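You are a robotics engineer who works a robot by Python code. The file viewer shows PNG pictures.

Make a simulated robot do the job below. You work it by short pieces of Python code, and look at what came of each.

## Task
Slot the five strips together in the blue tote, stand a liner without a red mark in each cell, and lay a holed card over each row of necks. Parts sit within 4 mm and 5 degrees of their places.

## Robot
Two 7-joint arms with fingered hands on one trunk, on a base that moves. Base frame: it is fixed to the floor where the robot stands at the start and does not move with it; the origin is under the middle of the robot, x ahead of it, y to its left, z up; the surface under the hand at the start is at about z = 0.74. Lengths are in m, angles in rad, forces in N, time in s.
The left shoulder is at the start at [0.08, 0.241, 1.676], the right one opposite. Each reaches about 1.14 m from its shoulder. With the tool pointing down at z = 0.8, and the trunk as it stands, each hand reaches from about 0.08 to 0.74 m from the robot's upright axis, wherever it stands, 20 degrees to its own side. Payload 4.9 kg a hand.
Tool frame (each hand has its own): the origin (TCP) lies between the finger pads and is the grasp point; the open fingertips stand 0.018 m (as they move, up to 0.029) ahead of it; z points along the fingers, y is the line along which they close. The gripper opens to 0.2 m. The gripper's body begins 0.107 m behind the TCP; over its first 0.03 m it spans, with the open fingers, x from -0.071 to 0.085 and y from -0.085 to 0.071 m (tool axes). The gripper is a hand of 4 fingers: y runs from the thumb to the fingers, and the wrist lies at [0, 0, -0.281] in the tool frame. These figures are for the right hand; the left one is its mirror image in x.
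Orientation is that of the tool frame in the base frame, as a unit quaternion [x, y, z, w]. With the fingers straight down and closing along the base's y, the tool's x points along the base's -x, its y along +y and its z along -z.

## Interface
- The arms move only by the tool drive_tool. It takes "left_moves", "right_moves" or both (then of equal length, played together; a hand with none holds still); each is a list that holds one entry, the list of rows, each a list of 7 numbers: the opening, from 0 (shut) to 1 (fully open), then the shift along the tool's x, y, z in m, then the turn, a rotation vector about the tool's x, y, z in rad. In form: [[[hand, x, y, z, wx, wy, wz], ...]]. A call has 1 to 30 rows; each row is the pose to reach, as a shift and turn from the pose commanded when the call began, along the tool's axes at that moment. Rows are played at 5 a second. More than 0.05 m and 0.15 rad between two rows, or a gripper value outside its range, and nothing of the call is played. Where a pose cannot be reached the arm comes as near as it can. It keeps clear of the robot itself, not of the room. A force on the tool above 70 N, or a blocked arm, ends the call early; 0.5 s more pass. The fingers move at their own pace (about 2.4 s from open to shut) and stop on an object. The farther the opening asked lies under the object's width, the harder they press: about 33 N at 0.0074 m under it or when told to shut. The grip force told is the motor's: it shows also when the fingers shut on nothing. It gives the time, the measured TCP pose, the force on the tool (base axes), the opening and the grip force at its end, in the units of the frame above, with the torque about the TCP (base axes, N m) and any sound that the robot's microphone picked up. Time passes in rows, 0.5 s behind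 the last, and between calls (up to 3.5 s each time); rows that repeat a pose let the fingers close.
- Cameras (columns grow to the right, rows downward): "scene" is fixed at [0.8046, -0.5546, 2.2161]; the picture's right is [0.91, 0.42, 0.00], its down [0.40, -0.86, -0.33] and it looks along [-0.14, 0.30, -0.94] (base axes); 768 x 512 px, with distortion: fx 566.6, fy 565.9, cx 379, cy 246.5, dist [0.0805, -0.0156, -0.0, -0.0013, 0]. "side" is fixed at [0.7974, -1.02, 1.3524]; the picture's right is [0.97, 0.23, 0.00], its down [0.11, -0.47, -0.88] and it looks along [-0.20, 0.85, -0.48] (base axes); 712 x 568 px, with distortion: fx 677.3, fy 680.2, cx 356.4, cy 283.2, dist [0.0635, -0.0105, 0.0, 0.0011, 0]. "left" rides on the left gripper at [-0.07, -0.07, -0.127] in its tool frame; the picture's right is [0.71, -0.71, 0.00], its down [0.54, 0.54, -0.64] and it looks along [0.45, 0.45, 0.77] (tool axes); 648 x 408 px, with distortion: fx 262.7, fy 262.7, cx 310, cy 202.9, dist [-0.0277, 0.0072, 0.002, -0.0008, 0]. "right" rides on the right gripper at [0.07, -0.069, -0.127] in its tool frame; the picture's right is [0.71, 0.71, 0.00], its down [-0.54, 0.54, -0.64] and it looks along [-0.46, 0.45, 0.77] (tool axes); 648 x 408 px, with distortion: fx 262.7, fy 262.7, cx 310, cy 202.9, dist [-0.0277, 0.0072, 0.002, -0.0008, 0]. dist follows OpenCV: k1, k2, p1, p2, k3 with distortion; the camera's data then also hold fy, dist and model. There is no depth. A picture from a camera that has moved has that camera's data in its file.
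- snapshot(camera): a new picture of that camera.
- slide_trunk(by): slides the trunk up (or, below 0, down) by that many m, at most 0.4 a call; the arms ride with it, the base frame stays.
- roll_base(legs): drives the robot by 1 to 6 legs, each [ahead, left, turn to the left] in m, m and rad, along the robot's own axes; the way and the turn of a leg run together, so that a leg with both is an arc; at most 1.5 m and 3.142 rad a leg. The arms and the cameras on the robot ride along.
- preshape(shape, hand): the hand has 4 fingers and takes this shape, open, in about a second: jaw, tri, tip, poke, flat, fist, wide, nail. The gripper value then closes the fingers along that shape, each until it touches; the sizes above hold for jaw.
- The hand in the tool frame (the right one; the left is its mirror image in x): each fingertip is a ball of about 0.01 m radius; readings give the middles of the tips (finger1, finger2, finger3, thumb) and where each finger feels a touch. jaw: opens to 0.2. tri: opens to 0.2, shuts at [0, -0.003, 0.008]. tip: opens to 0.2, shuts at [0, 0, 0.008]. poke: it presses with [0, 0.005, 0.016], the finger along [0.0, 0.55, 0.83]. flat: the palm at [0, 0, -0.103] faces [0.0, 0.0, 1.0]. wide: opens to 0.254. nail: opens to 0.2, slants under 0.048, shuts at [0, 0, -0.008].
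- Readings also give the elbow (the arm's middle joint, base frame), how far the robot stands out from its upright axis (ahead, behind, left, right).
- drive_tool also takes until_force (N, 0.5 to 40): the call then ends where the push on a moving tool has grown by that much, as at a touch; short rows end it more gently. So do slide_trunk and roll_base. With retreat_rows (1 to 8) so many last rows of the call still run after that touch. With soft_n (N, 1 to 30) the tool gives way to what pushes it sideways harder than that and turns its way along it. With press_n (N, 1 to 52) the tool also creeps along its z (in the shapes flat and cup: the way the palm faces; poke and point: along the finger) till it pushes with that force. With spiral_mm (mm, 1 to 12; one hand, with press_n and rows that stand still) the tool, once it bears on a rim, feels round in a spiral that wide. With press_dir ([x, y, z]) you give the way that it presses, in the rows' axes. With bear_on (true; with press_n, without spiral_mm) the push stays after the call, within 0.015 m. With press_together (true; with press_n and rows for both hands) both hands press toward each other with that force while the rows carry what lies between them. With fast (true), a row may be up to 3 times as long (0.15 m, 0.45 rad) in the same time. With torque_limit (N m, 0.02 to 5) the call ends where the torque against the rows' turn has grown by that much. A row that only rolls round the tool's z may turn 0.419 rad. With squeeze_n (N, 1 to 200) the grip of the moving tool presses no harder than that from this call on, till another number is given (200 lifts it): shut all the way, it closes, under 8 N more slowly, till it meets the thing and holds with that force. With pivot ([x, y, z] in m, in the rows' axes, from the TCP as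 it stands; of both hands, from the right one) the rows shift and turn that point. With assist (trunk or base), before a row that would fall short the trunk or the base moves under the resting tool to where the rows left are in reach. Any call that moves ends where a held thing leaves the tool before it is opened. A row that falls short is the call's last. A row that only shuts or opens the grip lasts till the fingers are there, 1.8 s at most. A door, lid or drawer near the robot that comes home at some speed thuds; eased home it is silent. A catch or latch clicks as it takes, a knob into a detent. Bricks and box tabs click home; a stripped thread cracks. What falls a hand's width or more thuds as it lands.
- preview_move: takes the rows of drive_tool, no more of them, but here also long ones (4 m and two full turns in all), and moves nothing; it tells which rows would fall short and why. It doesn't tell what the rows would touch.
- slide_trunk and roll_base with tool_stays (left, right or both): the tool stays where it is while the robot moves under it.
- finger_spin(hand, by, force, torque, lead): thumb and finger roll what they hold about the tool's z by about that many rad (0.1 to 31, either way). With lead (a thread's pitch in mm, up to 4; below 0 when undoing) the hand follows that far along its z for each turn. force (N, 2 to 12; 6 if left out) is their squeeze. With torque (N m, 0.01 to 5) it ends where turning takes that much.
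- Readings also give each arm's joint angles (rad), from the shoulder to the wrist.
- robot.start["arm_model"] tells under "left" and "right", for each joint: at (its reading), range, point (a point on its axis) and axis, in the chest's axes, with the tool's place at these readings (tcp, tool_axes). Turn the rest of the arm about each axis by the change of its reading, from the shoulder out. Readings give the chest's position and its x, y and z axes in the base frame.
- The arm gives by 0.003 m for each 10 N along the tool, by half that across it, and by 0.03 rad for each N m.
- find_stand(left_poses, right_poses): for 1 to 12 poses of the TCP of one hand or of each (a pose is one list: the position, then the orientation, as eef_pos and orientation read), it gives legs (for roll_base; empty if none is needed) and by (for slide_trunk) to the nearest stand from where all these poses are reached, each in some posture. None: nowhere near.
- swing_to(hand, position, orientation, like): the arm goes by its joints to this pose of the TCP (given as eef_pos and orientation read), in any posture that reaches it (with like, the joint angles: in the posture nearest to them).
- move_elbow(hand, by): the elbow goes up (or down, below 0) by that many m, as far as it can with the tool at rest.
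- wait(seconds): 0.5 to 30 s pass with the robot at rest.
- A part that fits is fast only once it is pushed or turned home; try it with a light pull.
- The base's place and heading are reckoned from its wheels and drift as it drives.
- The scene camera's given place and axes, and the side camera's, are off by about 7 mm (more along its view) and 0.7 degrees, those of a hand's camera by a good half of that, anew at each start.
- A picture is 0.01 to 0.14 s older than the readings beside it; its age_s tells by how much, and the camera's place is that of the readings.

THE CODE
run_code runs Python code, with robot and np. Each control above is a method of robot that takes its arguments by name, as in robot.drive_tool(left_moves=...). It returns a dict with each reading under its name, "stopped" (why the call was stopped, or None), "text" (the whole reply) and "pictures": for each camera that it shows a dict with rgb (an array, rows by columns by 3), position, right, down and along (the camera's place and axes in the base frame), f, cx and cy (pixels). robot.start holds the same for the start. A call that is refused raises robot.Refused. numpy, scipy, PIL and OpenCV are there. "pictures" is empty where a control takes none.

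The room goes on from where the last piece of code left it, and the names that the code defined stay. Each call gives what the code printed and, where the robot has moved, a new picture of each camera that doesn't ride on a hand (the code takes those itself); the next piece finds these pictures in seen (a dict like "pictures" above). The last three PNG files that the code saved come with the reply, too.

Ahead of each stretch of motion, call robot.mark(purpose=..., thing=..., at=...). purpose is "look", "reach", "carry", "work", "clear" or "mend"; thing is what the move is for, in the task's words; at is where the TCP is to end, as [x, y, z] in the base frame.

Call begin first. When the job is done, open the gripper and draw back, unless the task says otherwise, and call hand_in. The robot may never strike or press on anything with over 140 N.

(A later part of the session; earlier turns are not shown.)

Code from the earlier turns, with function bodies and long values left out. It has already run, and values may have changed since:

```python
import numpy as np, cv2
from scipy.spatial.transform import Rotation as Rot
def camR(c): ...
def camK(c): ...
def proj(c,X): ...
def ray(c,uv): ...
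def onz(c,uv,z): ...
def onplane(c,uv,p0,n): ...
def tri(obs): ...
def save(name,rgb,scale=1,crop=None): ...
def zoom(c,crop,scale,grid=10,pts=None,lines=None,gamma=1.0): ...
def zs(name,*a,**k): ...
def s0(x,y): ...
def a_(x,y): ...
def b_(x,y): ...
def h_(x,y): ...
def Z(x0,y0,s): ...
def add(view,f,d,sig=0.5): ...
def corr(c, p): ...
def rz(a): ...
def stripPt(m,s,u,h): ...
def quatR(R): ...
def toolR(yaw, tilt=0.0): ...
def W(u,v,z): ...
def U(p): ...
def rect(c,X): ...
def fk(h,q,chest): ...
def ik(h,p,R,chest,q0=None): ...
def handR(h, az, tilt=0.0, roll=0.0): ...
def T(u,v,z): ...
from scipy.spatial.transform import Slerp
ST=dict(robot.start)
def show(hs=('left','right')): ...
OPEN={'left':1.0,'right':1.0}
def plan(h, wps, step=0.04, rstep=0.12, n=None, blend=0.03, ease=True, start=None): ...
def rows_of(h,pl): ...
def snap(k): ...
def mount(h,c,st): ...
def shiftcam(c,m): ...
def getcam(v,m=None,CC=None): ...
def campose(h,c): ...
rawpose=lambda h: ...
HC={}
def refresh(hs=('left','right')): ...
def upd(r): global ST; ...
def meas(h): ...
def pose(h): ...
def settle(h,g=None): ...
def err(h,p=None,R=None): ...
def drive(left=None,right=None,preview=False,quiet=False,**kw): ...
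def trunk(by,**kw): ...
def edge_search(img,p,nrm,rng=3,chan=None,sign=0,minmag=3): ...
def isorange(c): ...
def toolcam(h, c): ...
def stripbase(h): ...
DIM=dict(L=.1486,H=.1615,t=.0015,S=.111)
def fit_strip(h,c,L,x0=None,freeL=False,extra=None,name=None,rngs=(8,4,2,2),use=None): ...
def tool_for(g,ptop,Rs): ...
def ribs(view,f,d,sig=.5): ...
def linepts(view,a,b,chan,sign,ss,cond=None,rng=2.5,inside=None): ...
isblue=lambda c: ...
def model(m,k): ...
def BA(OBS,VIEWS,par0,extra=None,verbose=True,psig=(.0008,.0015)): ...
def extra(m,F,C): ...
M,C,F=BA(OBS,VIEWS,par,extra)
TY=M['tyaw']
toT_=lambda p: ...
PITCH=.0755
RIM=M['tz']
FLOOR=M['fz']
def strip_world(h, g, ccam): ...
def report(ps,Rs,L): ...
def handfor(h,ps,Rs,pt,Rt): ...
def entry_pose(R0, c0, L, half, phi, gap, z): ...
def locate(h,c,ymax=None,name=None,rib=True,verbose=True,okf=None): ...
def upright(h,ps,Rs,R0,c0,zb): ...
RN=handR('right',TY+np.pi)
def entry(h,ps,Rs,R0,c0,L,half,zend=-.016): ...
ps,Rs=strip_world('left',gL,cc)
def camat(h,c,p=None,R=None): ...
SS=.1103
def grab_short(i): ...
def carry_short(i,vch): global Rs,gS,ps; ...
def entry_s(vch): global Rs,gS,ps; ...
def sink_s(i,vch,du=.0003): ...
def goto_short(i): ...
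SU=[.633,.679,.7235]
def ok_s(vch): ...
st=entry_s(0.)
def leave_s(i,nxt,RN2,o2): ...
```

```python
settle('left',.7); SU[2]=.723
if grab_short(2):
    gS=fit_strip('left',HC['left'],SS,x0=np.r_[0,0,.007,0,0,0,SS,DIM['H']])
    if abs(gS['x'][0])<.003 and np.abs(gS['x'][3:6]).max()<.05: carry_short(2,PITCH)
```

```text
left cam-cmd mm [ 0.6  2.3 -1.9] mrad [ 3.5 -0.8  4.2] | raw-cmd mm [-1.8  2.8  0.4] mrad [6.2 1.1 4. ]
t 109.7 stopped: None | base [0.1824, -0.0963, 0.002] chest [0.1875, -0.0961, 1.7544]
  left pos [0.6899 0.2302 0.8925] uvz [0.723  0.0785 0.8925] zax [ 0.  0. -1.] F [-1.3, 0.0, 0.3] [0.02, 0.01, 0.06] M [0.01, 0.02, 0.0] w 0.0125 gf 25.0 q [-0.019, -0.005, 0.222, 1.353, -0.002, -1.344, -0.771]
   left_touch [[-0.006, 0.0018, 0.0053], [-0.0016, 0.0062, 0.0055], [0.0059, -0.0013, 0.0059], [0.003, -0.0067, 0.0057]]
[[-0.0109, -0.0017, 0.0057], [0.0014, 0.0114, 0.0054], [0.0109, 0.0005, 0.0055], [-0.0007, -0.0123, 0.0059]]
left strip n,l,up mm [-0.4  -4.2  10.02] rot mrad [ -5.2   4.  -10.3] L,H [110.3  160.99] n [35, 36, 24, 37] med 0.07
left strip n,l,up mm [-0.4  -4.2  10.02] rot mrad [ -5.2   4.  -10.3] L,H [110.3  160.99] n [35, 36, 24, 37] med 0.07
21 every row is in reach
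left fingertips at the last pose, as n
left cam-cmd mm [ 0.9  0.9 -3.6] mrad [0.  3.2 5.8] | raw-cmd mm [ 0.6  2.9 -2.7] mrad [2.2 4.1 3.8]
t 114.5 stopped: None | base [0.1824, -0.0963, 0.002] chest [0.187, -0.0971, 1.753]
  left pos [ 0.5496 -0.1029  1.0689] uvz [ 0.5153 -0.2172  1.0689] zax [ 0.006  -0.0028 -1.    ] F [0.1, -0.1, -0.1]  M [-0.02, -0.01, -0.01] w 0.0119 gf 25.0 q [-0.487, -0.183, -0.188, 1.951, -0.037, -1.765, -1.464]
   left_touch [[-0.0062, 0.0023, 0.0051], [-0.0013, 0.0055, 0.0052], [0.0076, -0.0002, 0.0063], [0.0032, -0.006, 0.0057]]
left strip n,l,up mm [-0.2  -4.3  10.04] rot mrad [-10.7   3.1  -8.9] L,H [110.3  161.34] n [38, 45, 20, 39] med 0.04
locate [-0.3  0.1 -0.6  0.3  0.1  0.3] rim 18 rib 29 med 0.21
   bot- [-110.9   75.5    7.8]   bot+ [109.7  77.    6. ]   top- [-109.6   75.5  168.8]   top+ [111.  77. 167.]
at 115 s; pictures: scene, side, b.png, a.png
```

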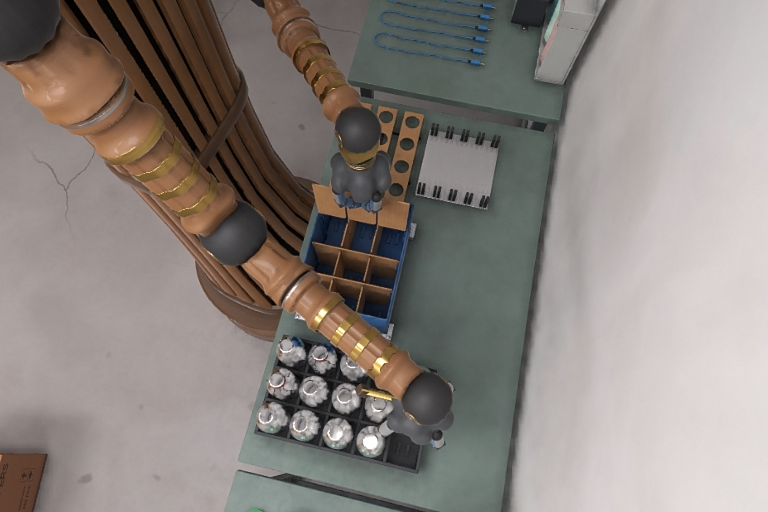

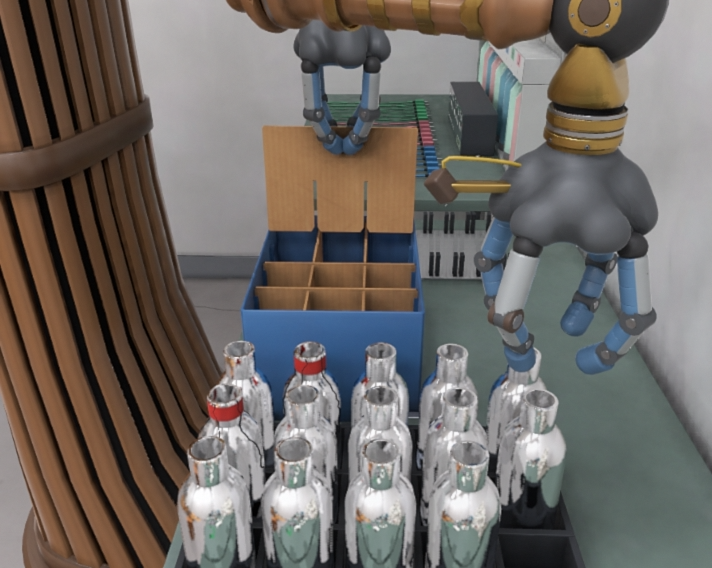

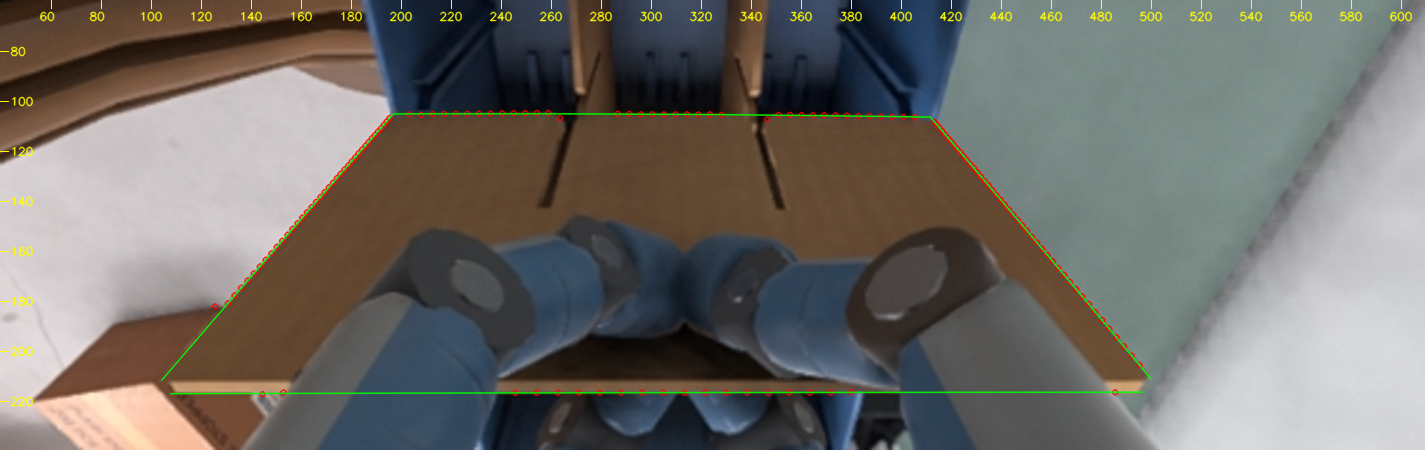

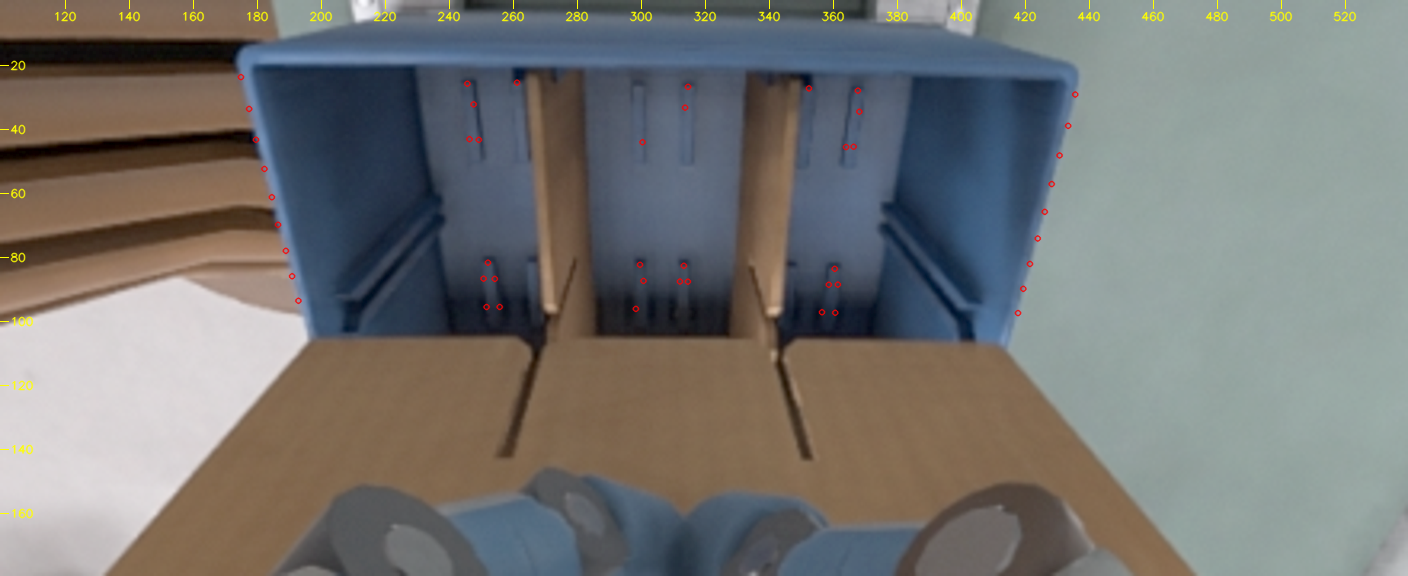

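```python
st=entry_s(PITCH)
if not st and ok_s(PITCH): sink_s(2,PITCH)
```

```text
left cam-cmd mm [ 1.   0.6 -4.2] mrad [3.4 1.9 5.4] | raw-cmd mm [-0.5  2.9 -1.5] mrad [3.6 0.9 5. ]
t 117.6 stopped: None | base [0.1824, -0.0963, 0.002] chest [0.1869, -0.0972, 1.753]
  left pos [ 0.5492 -0.1038  1.0535] uvz [ 0.5147 -0.218   1.0535] zax [ 0.0141 -0.0012 -0.9999] F [0.1, 0.4, 0.2]  M [-0.01, -0.05, 0.01] w 0.0118 gf 25.1 q [-0.492, -0.19, -0.192, 1.92, -0.047, -1.721, -1.463]
   left_touch [[-0.0063, 0.0017, 0.0047], [-0.0009, 0.0058, 0.0046], [0.0076, -0.0018, 0.0062], [0.004, -0.0056, 0.0063]]
left strip n,l,up mm [-0.18 -4.19  9.99] rot mrad [-6.1  3.4 -4.8] L,H [110.3  161.11] n [38, 45, 20, 40] med 0.05
locate [-1.5  0.7 -0.9 -0.2 -0.4 -0.5] rim 16 rib 34 med 0.26
   bot- [-110.6   74.9   -9.1]   bot+ [110.   75.8  -7.8]   top- [-111.5   74.4  151.9]   top+ [109.1  75.3 153.2]
left cam-cmd mm [-1.1 -0.   6.7] mrad [ 5.  -5.2 -1.3] | raw-cmd mm [-1.   2.6  9.2] mrad [ 5.1 -5.4 -3.6]
t 124.7 stopped: stopped in row 17 (left hand): the force on the tool changed by as much as was asked; the commanded pose now lies on the row's line, as far along as the tool got | base [0.1824, -0.0963, 0.002] chest [0.1868, -0.0974, 1.753]
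  left pos [ 0.5494 -0.1017  0.8949] uvz [ 0.5153 -0.216   0.8949] zax [ 0.0144 -0.0002 -0.9999] F [-0.6, 0.4, 1.6]  M [-0.02, -0.06, -0.08] w 0.0118 gf 24.7 q [-0.489, -0.147, -0.19, 1.501, -0.04, -1.342, -1.463]
   left_touch [[-0.0052, 0.0024, 0.0048], [-0.0009, 0.0057, 0.0051], [0.0064, -0.0018, 0.0056], [0.0038, -0.007, 0.0058]]
aim [ 0.5505 -0.103   0.8869] left over floor mm 3.926708947214256
at 125 s; pictures: scene, side, a.png
```

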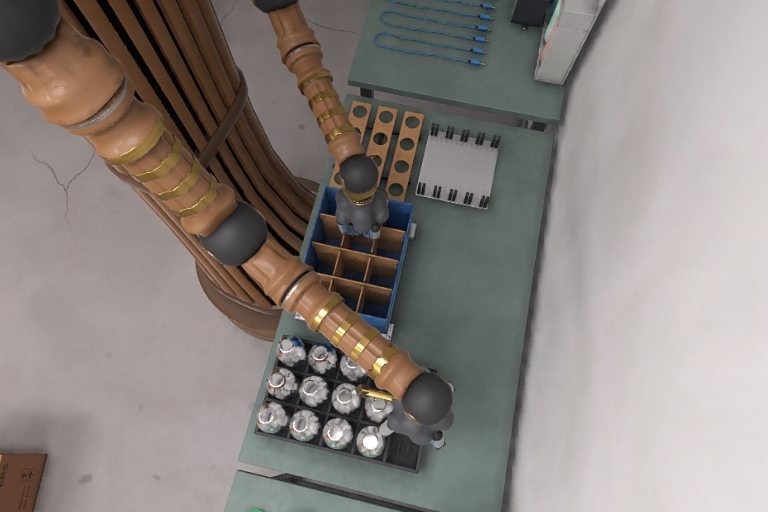

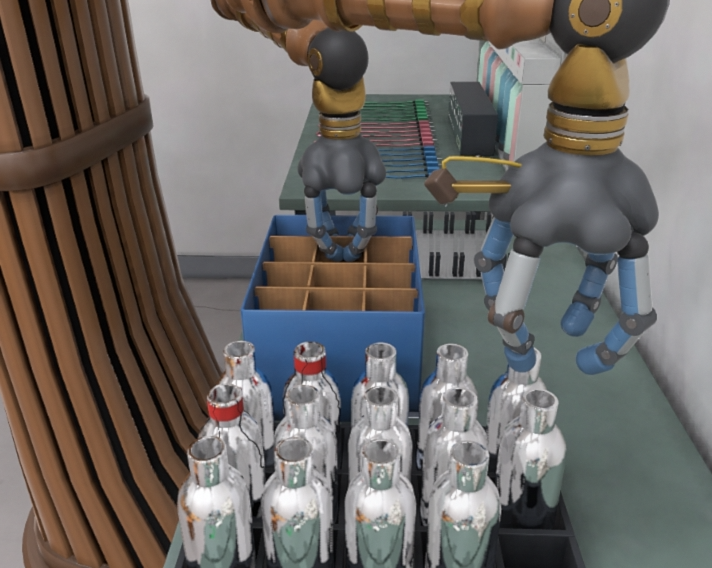

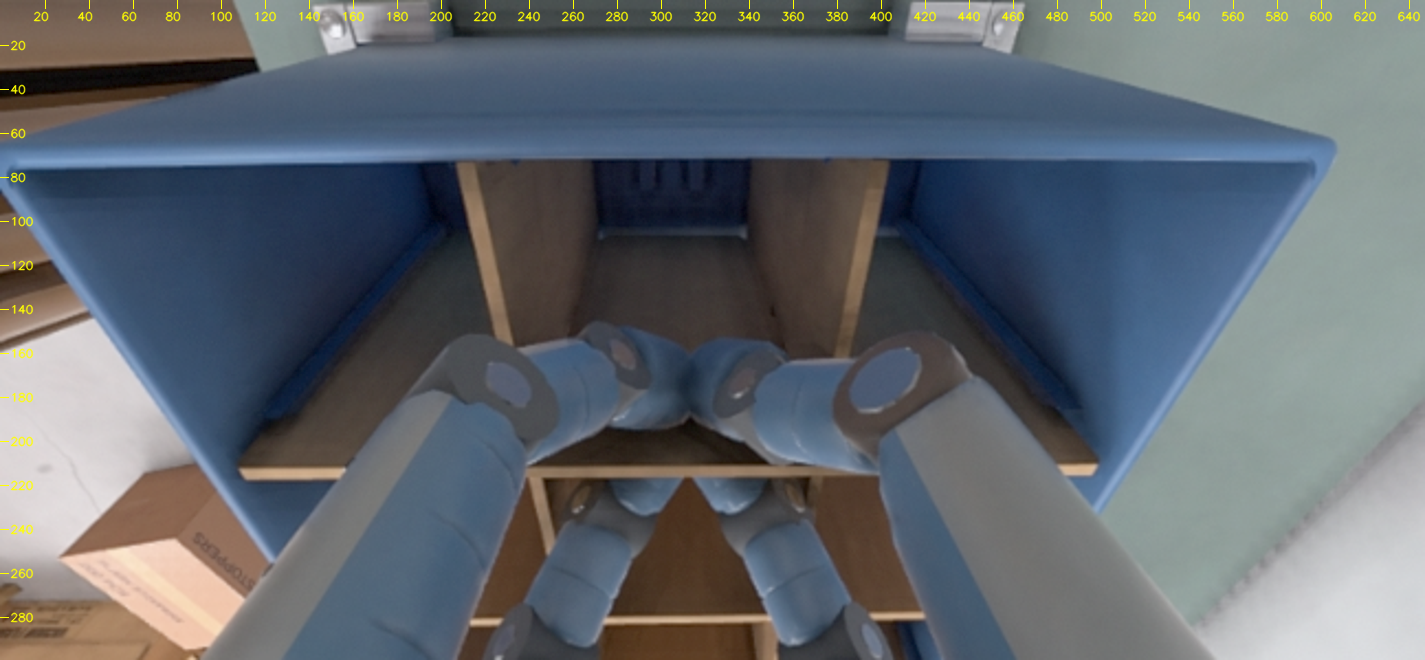

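```python
p0,Rl=pose('left'); sh=W(-.004,0,0)
pl=[(p0,Rl,.06),(p0+sh*.3,Rl,.09),(p0+sh+[0,0,.003],Rl,.10),(p0+sh+[0,0,.016],Rl,.11),(p0+sh+[0,0,.04],Rl,.15),(p0+sh+[0,0,.06],Rl,.17)]
robot.mark(purpose='clear',thing='third short strip',at=list(map(float,pl[-1][0])))
r=drive(left=pl); show('left')
zs('a.png',HC['left'],(100,0,540,260),3,grid=20,gamma=.7)
zs('b.png',snap('side'),(235,205,435,325),7,gamma=.8,lines=[proj(getcam('SD'),[T(u,v,FLOOR+.161) for u in np.linspace(-.11,.11,5)]) for v in(-PITCH,0,PITCH)])
```

```text
left cam-cmd mm [-1.5 -0.1  0. ] mrad [ 4.4 -4.6  0.4] | raw-cmd mm [-1.1  0.8 -0.8] mrad [ 5.7 -3.5 -1.7]
t 126.4 stopped: None | base [0.1824, -0.0963, 0.002] chest [0.1869, -0.0972, 1.753]
  left pos [ 0.546  -0.1032  0.9549] uvz [ 0.5117 -0.2167  0.9549] zax [ 0.0091 -0.0052 -0.9999] F [0.0, -0.3, 0.1]  M [0.02, 0.04, 0.0] w 0.0335 gf 0.0 q [-0.49, -0.185, -0.192, 1.682, -0.045, -1.487, -1.463]
at 126 s; pictures: scene, side, a.png, b.png
```

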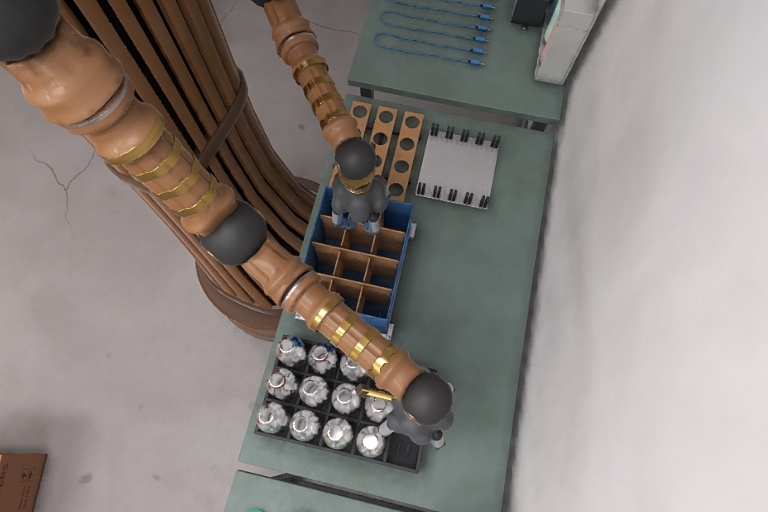

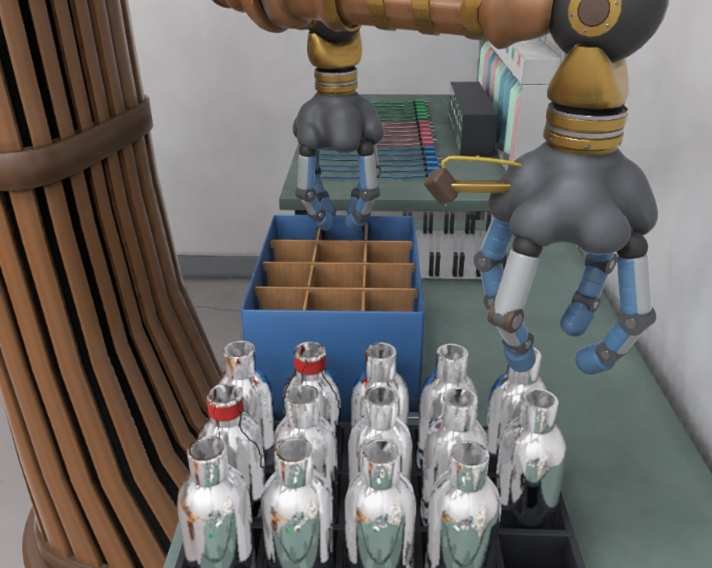

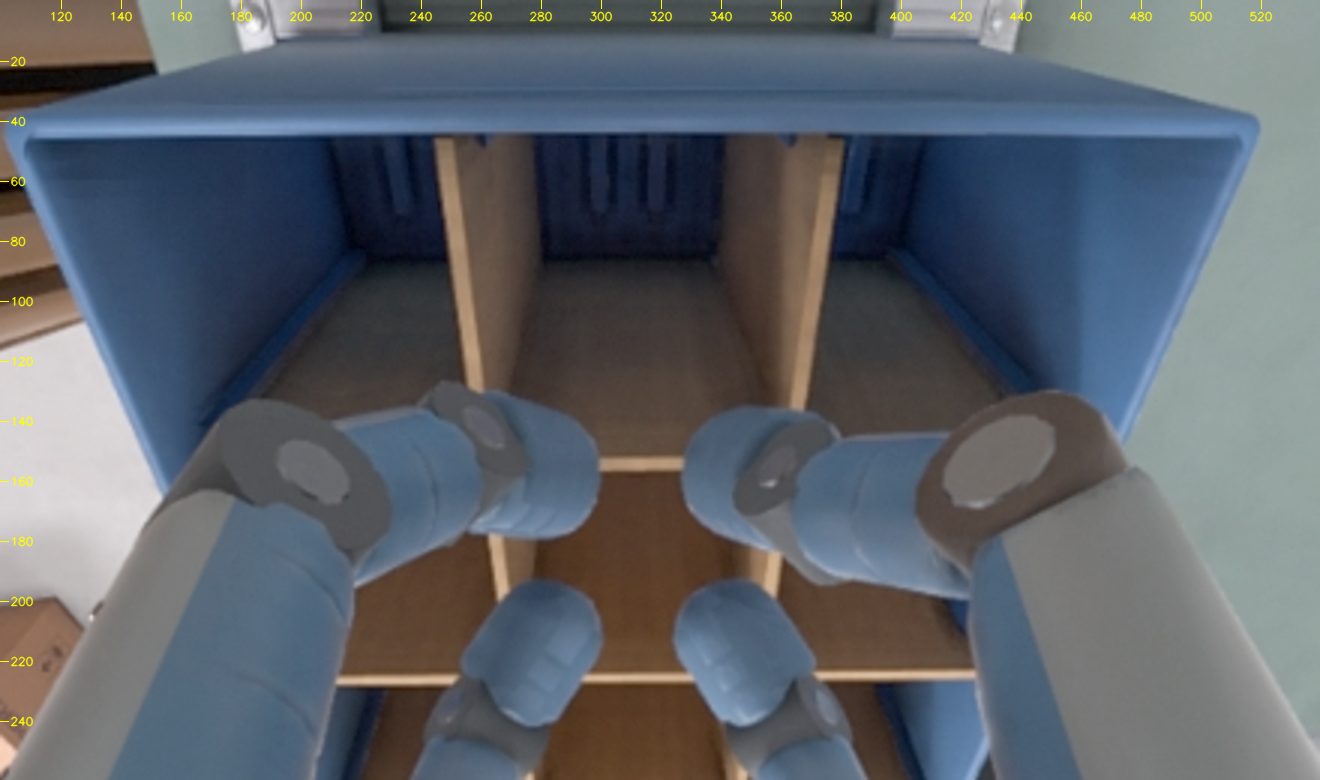

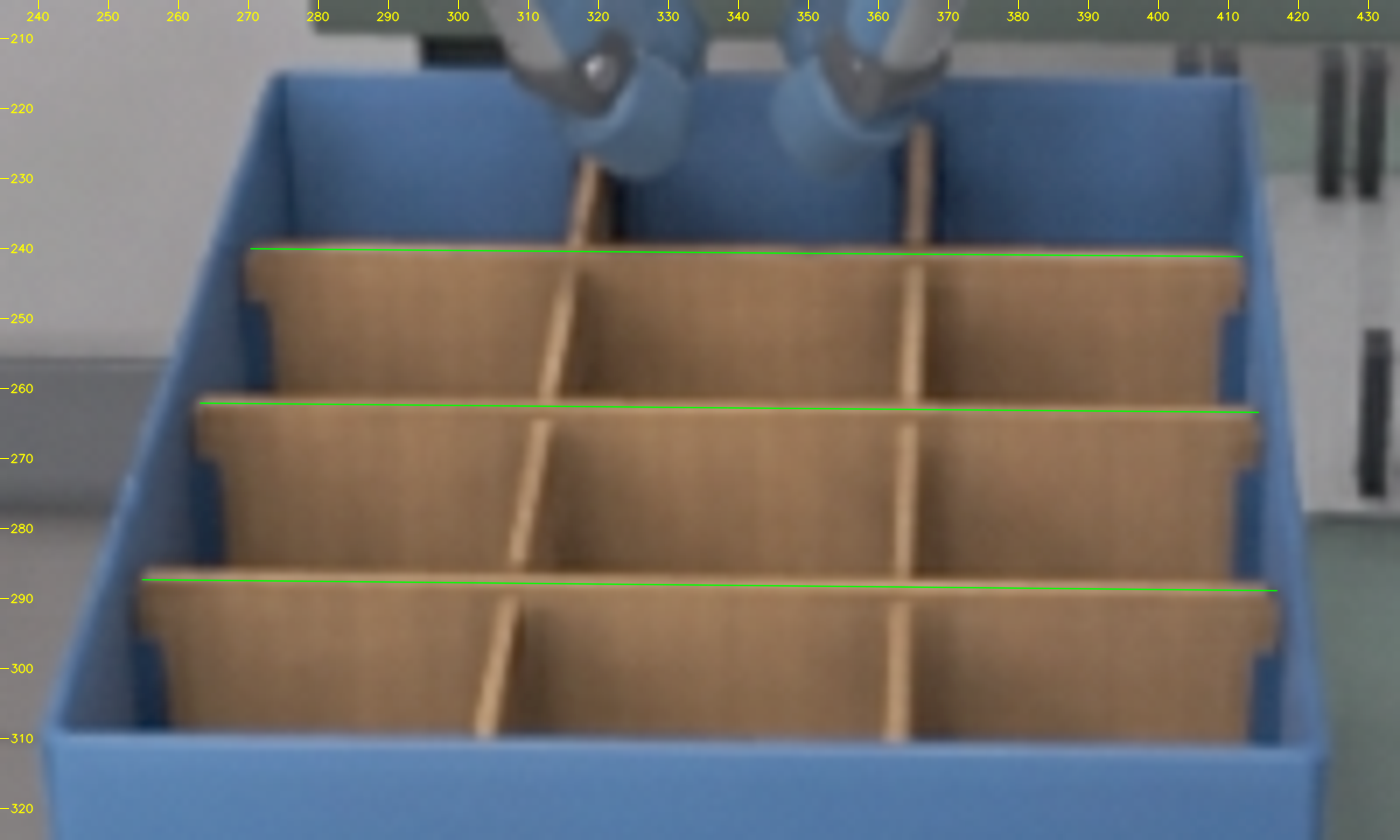

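```python
LC=handR('left',TY+np.radians(225)); print(U(LC.T))
c2=np.array([M['c2x'],M['c2y'],.87]); p0,Rl=pose('left')
pl=plan('left',[(np.r_[p0[:2]+(c2[:2]-p0[:2])*.6,.965],Slerp([0,1],Rot.from_matrix([Rl,LC]))(.55).as_matrix(),.3),(c2,LC,.4)],step=.035,rstep=.135,blend=.04)
t=drive(left=pl,preview=True); print(len(pl),t[:80])
robot.mark(purpose='clear',thing='the strips in the tote',at=list(map(float,c2)))
r=drive(left=pl); show()
L7=HC['left']; R5=HC['right']
zs('a.png',L7,(0,0,648,300),2.2,grid=20,gamma=.8)
cc=camat('right',R5)
th=np.linspace(0,2*np.pi,25)
zs('b.png',R5,(0,0,648,300),2.2,grid=20,lines=[proj(cc,model(M,'n%d%d'%(i,j))+.017*np.c_[np.cos(th),np.sin(th),0*th]) for i in(3,4) for j in range(3) if (i,j)!=(4,0)])
```

```text
[[ 0.  1.  0.]
 [ 1. -0.  0.]
 [ 0.  0. -1.]]
20 every row is in reach
left fingertips at the last pose, as now bent (base frame)
left cam-cmd mm [0.1 4.1 0.9] mrad [ 4.1 -0.2  1.8] | raw-cmd mm [-0.1  3.2  2.7] mrad [2.8 0.3 4.3]
t 131.4 stopped: None | base [0.1824, -0.0963, 0.002] chest [0.1868, -0.0985, 1.7536]
  left pos [0.5314 0.1965 0.87  ] uvz [0.561  0.0792 0.87  ] zax [-0. -0. -1.] F [0.0, 0.4, -0.5]  M [0.01, -0.02, -0.04] w 0.0796 gf 0.0 q [0.164, -0.337, 0.023, 1.6, 0.005, -1.26, 0.026]
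  right pos [ 0.8441 -0.4637  1.007 ] uvz [ 0.7265 -0.6323  1.007 ] zax [ 0.  0. -1.] F [0.2, -0.9, 0.1]  M [0.0, 0.01, 0.01] w 0.0596 gf 0.0 q [0.084, 0.326, 0.187, 1.227, -0.059, -1.55, -1.253]
at 131 s; pictures: scene, side, a.png, b.png
```

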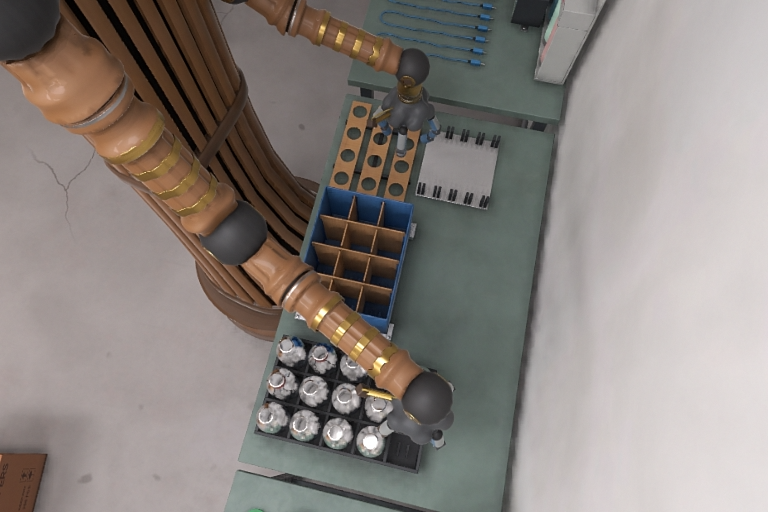

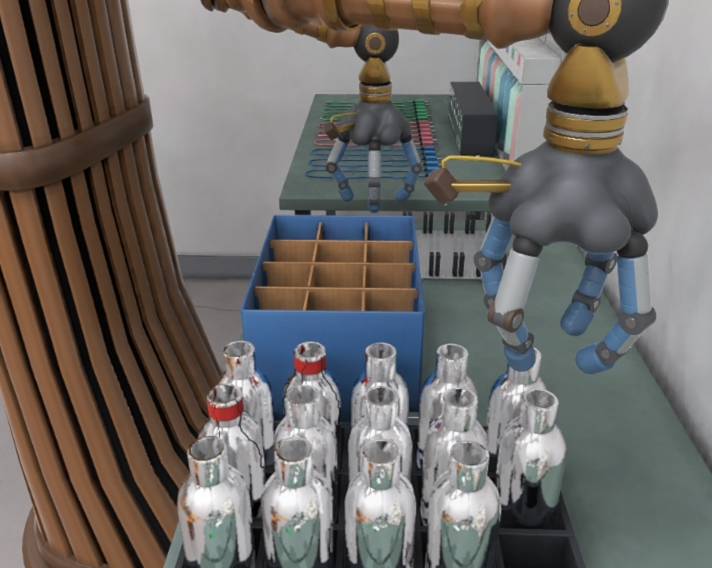

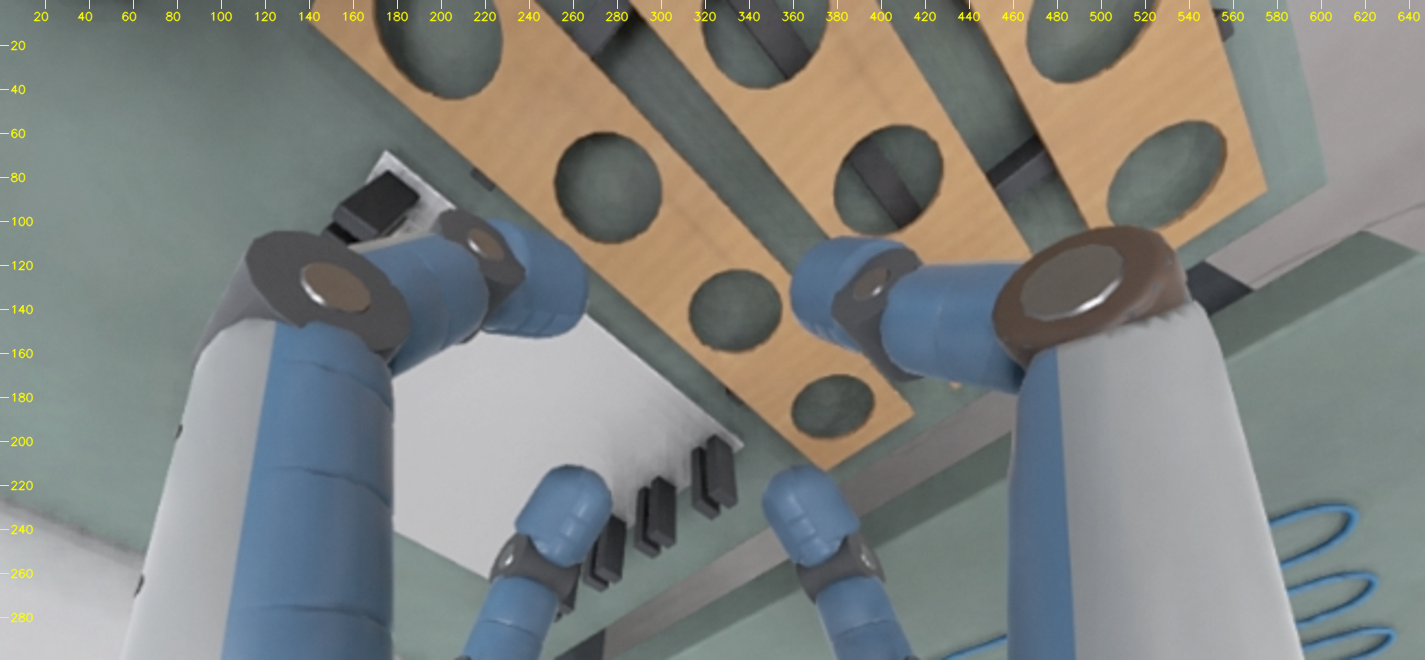

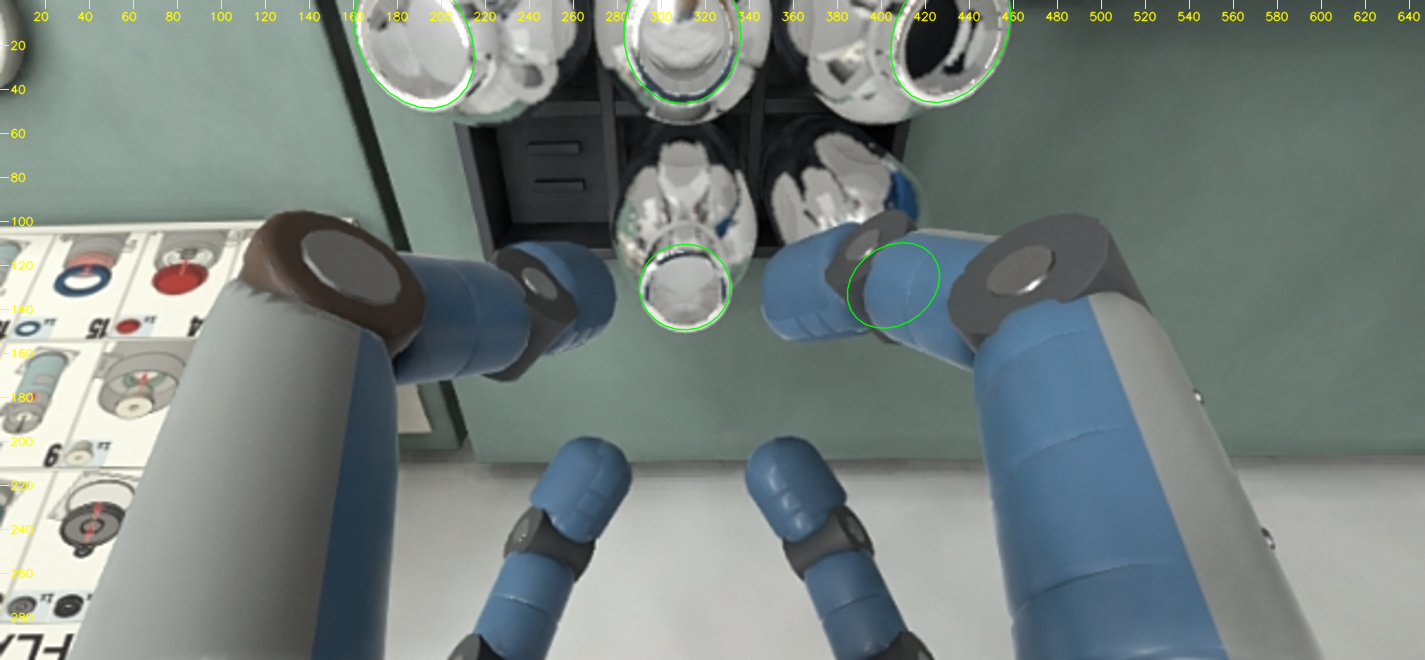

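```python
GZ=.9255
def neck(n): return np.r_[model(M,n)[:2],GZ]
def grip_liner(n,k):
    g=neck(n)
    pr=plan('right',[(g+[0,0,.03],RN,.26),(g,RN,.26)],step=.022,blend=.01)
    robot.mark(purpose='reach',thing='liner %d'%k,at=list(map(float,g)))
    r=drive(right=pr,until_force=3)
    if r['stopped']: show('right'); return False
    r=drive(right=[(g,RN,o) for o in(.21,.17,0,0)],squeeze_n=12,quiet=True); show('right'); print(ST['right_fingertips'])
    return True
grip_liner('n41',1)
zs('a.png',HC['right'],(100,0,540,300),3,grid=20)
```

```text
right cam-cmd mm [-1.1  0.8  2.3] mrad [-0.1  5.1 -3.3] | raw-cmd mm [-1.4  2.   3.9] mrad [-1.4  2.5 -4.3]
t 137.3 stopped: None | base [0.1824, -0.0963, 0.002] chest [0.187, -0.0987, 1.7536]
  right pos [ 0.8441 -0.4637  0.9255] uvz [ 0.7265 -0.6323  0.9255] zax [ 0.  0. -1.] F [0.7, 1.0, -0.3] [-0.09, -0.04, 0.06] M [0.01, -0.01, -0.03] w 0.0422 gf 11.9 q [0.108, 0.375, 0.182, 0.955, -0.068, -1.326, -1.255]
   right_touch [[0.017, -0.0009, 0.0041], [0.0005, 0.0167, 0.0052], [-0.0165, -0.0008, 0.0049], [-0.0004, -0.0176, 0.0047]]
[[0.0239, -0.0013, 0.0054], [-0.0004, 0.0226, 0.0052], [-0.0248, -0.0019, 0.0048], [-0.0004, -0.0257, 0.0053]]
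at 137 s; pictures: scene, side, a.png
```

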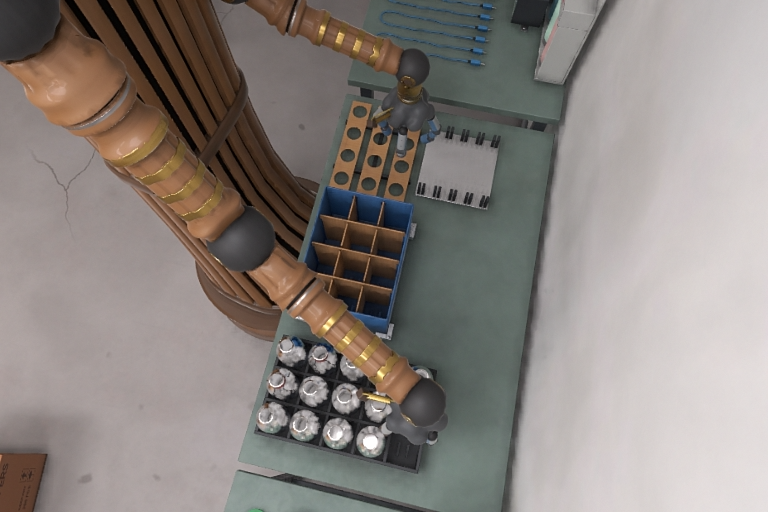

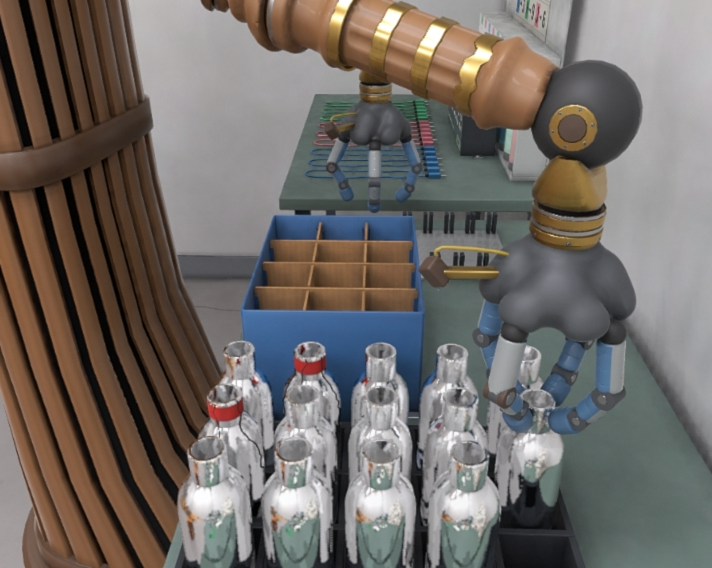

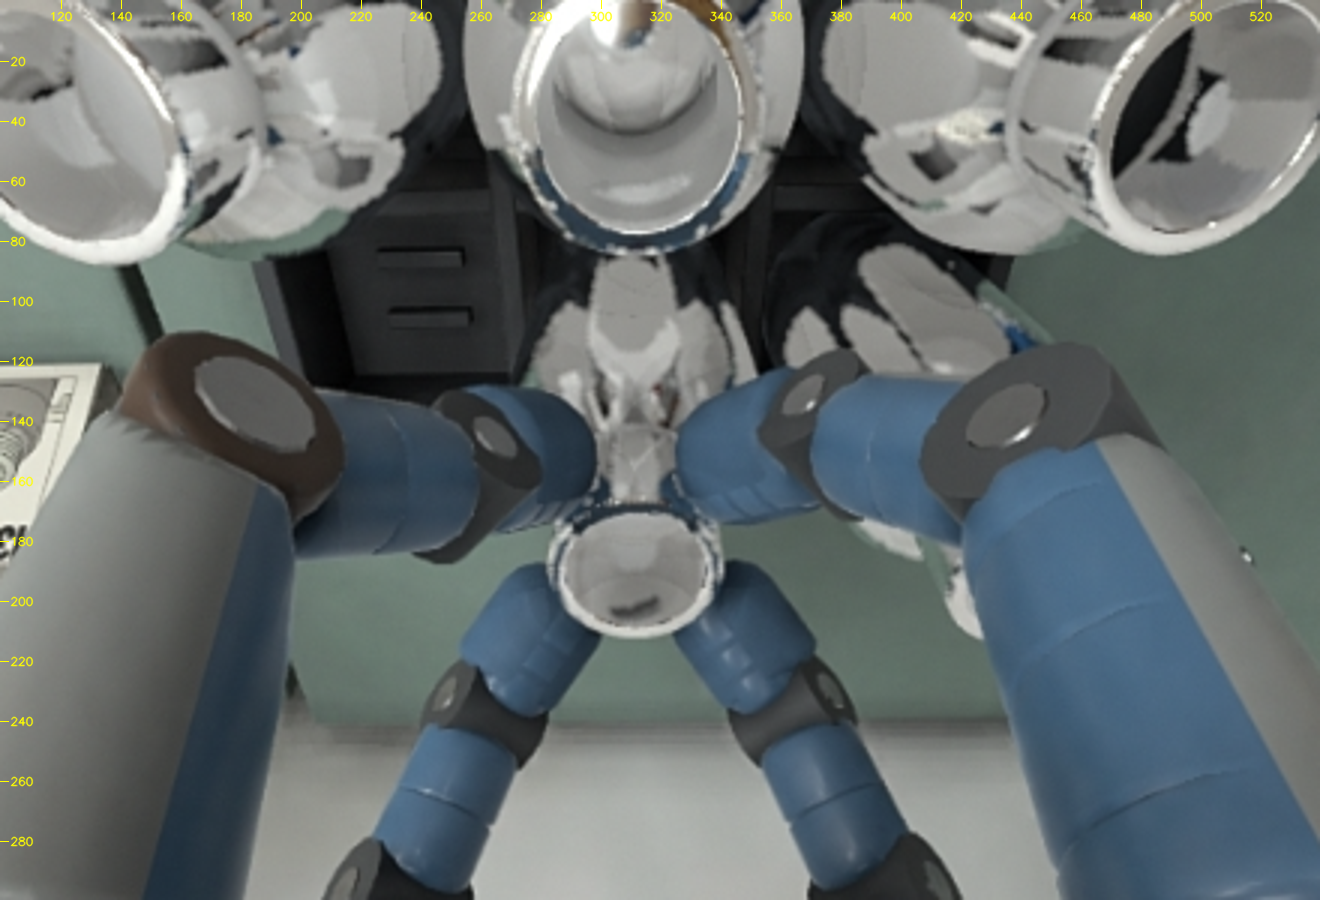

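```python
settle('right',.5)
RG1=HC['right']; zgrip=meas('right')[0][2]; print(zgrip)
def cell(i,j,z): return T((i-1)*PITCH,(j-1.5)*PITCH,z)
def carry_liner(i,j,k,zh):
    p0,Rr=pose('right'); tgt=cell(i,j,zh); ZT=1.128
    pr=plan('right',[(np.r_[p0[:2],ZT],RN,0),(np.r_[tgt[:2],ZT],RN,0),(tgt,RN,0)],step=.034,blend=.022)
    pr=[(p0+[0,0,.005],Rr,0)]+pr
    t=drive(right=pr,preview=True)
    if not t.startswith('every'): print(t); return False
    robot.mark(purpose='carry',thing='liner %d'%k,at=list(map(float,cell(i,j,GZ))))
    r=drive(right=pr); show('right')
    return not r['stopped']
carry_liner(2,3,1,1.105)
RH1=HC['right']; SDH=snap('side')
zs('a.png',RH1,(100,0,540,260),3,grid=20,gamma=.8)
zs('b.png',SDH,(320,70,450,270),6,grid=10)
```

```text
0.9286762671891962
right cam-cmd mm [ 0.8 -0.2 -0.8] mrad [-2.   5.4 -3.2] | raw-cmd mm [ 0.8 -0.1  0.3] mrad [-3.3  3.  -4.3]
t 142.6 stopped: None | base [0.1824, -0.0963, 0.002] chest [0.1852, -0.0966, 1.7543]
  right pos [ 0.6111 -0.0505  1.105 ] uvz [ 0.5865 -0.1791  1.105 ] zax [ 0.  0. -1.] F [1.1, -1.0, -1.9]  M [-0.01, -0.01, 0.0] w 0.0411 gf 11.9 q [-0.435, 0.007, -0.25, 1.861, 0.003, -1.868, -0.307]
   right_touch [[0.0171, -0.0014, 0.005], [-0.0005, 0.015, 0.0044], [-0.0169, -0.0013, 0.005], [0.0, -0.0181, 0.0057]]
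at 143 s; pictures: scene, side, a.png, b.png
```

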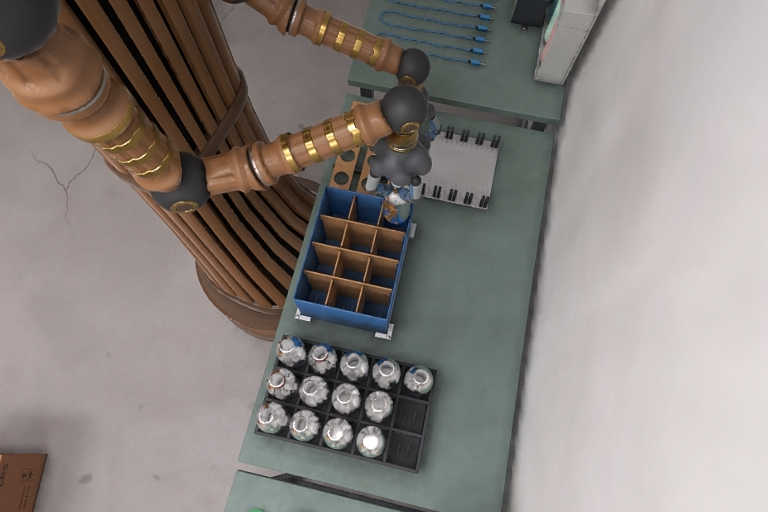

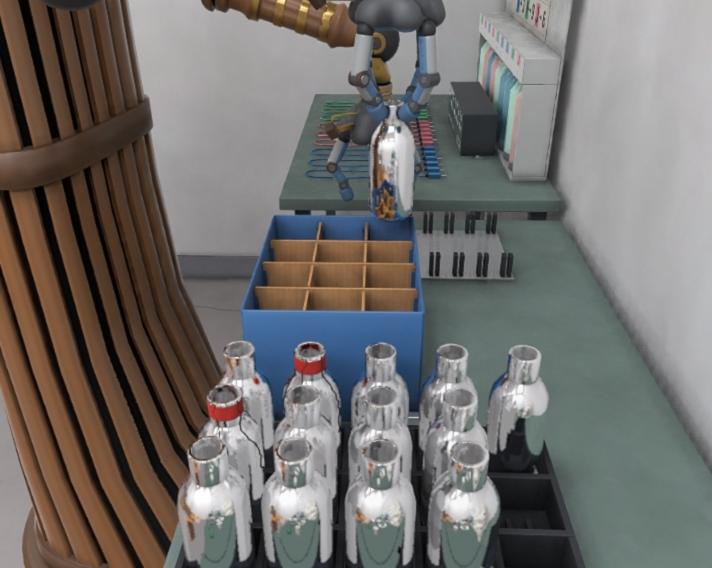

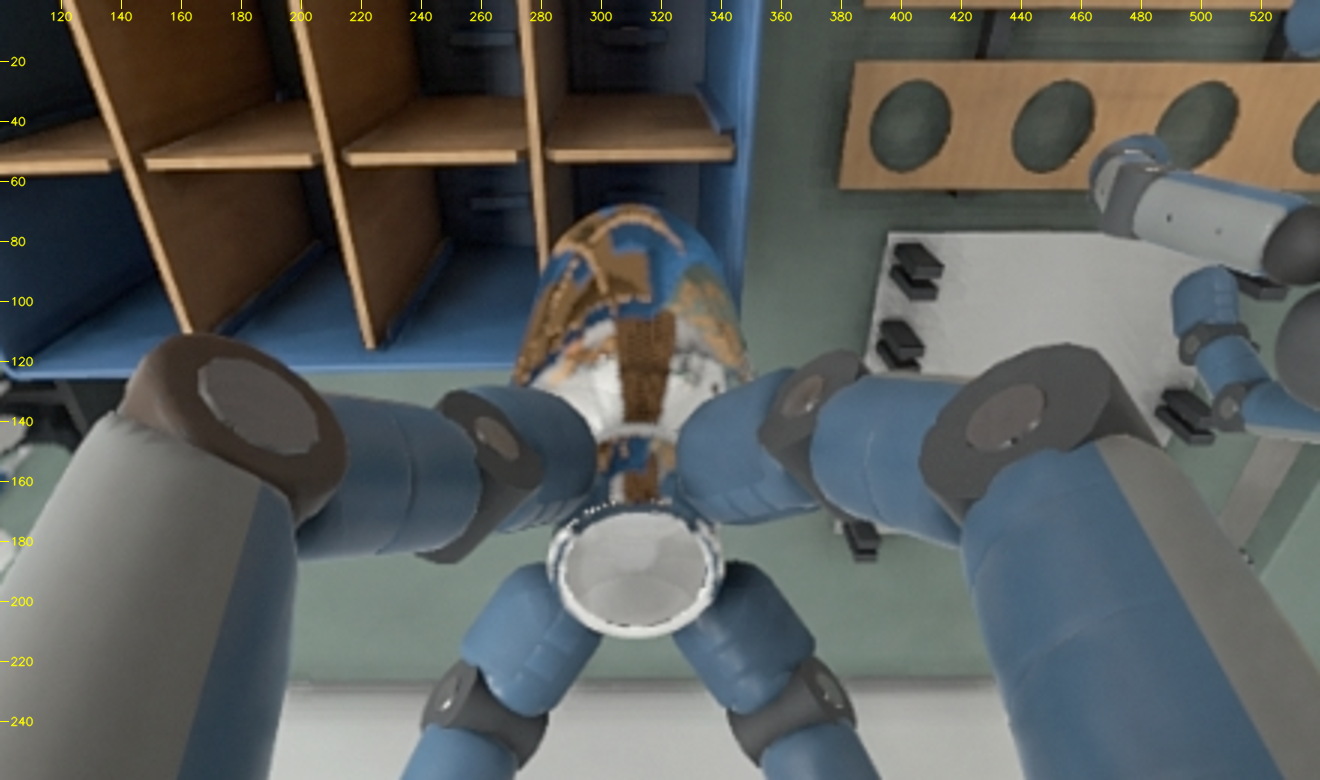

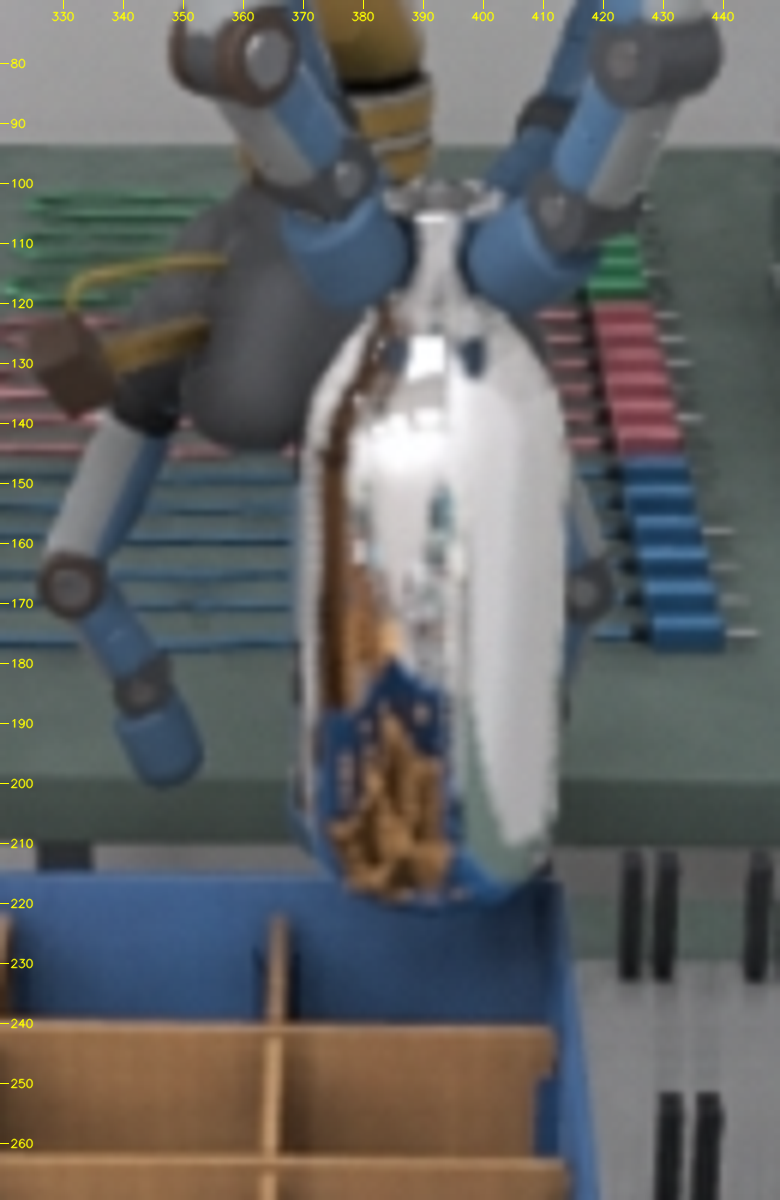

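```python
cs=getcam('SD'); c0=cell(2,3,0); vdir=rz(TY)[:,1]; udir=rz(TY)[:,0]
P=onplane(cs,[(369.4,200),(412.7,200),(369.3,150),(414.4,150),(391,220.5),(393,102)],c0,vdir); print((toT_(P)-toT_(c0))*1e3)
cc=camat('right',RH1); cl=locate('right',RH1,okf=lambda p,P,k: p[1]<110 and (k=='rim'),rib=False)
for c in(cc,cl):
    P=onplane(c,[(277.7,100),(343,100),(311.3,189.3)],c0,udir); print((toT_(P)-toT_(c0))*1e3)
    print('strips',toT_(onz(c,[(276.5,20),(200,20),(310,51.2),(240,52.5)],FLOOR+.161))*1e3)
    X=onz(c,[(310,68)],1.105-.178+.012); print('near side',(toT_(X)-toT_(c0))*1e3)
```

```text
[[ -32.0732   -0.      958.1054]
 [  35.3132    0.      958.4793]
 [ -32.6609    0.     1037.7965]
 [  34.8951   -0.     1037.9787]
 [   2.3085   -0.      923.8254]
 [   1.2276   -0.     1108.7402]]
locate [-1.9  0.  -0.   0.1 -0.5 -0.4] rim 33 rib 0 med 0.08
[[   0.      -35.632   949.0724]
 [   0.       33.065   951.4608]
 [   0.       -1.3286 1107.7647]]
strips [[  7.9878  78.2442 905.8888]
 [  6.6062  -0.4384 905.8888]
 [ 37.0856 112.3334 905.8888]
 [ 37.2621  35.5169 905.8888]]
near side [[-28.568   -1.1556 939.    ]]
[[   0.      -37.6833  948.149 ]
 [  -0.       31.117   950.4757]
 [   0.       -3.3239 1107.2064]]
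strips [[  7.7925  76.2661 905.8888]
 [  6.4383  -2.3024 905.8888]
 [ 36.8326 110.3141 905.8888]
 [ 37.0339  33.6159 905.8888]]
near side [[-28.8239  -3.1697 939.    ]]
at 143 s; pictures: none, as the robot has not moved
```

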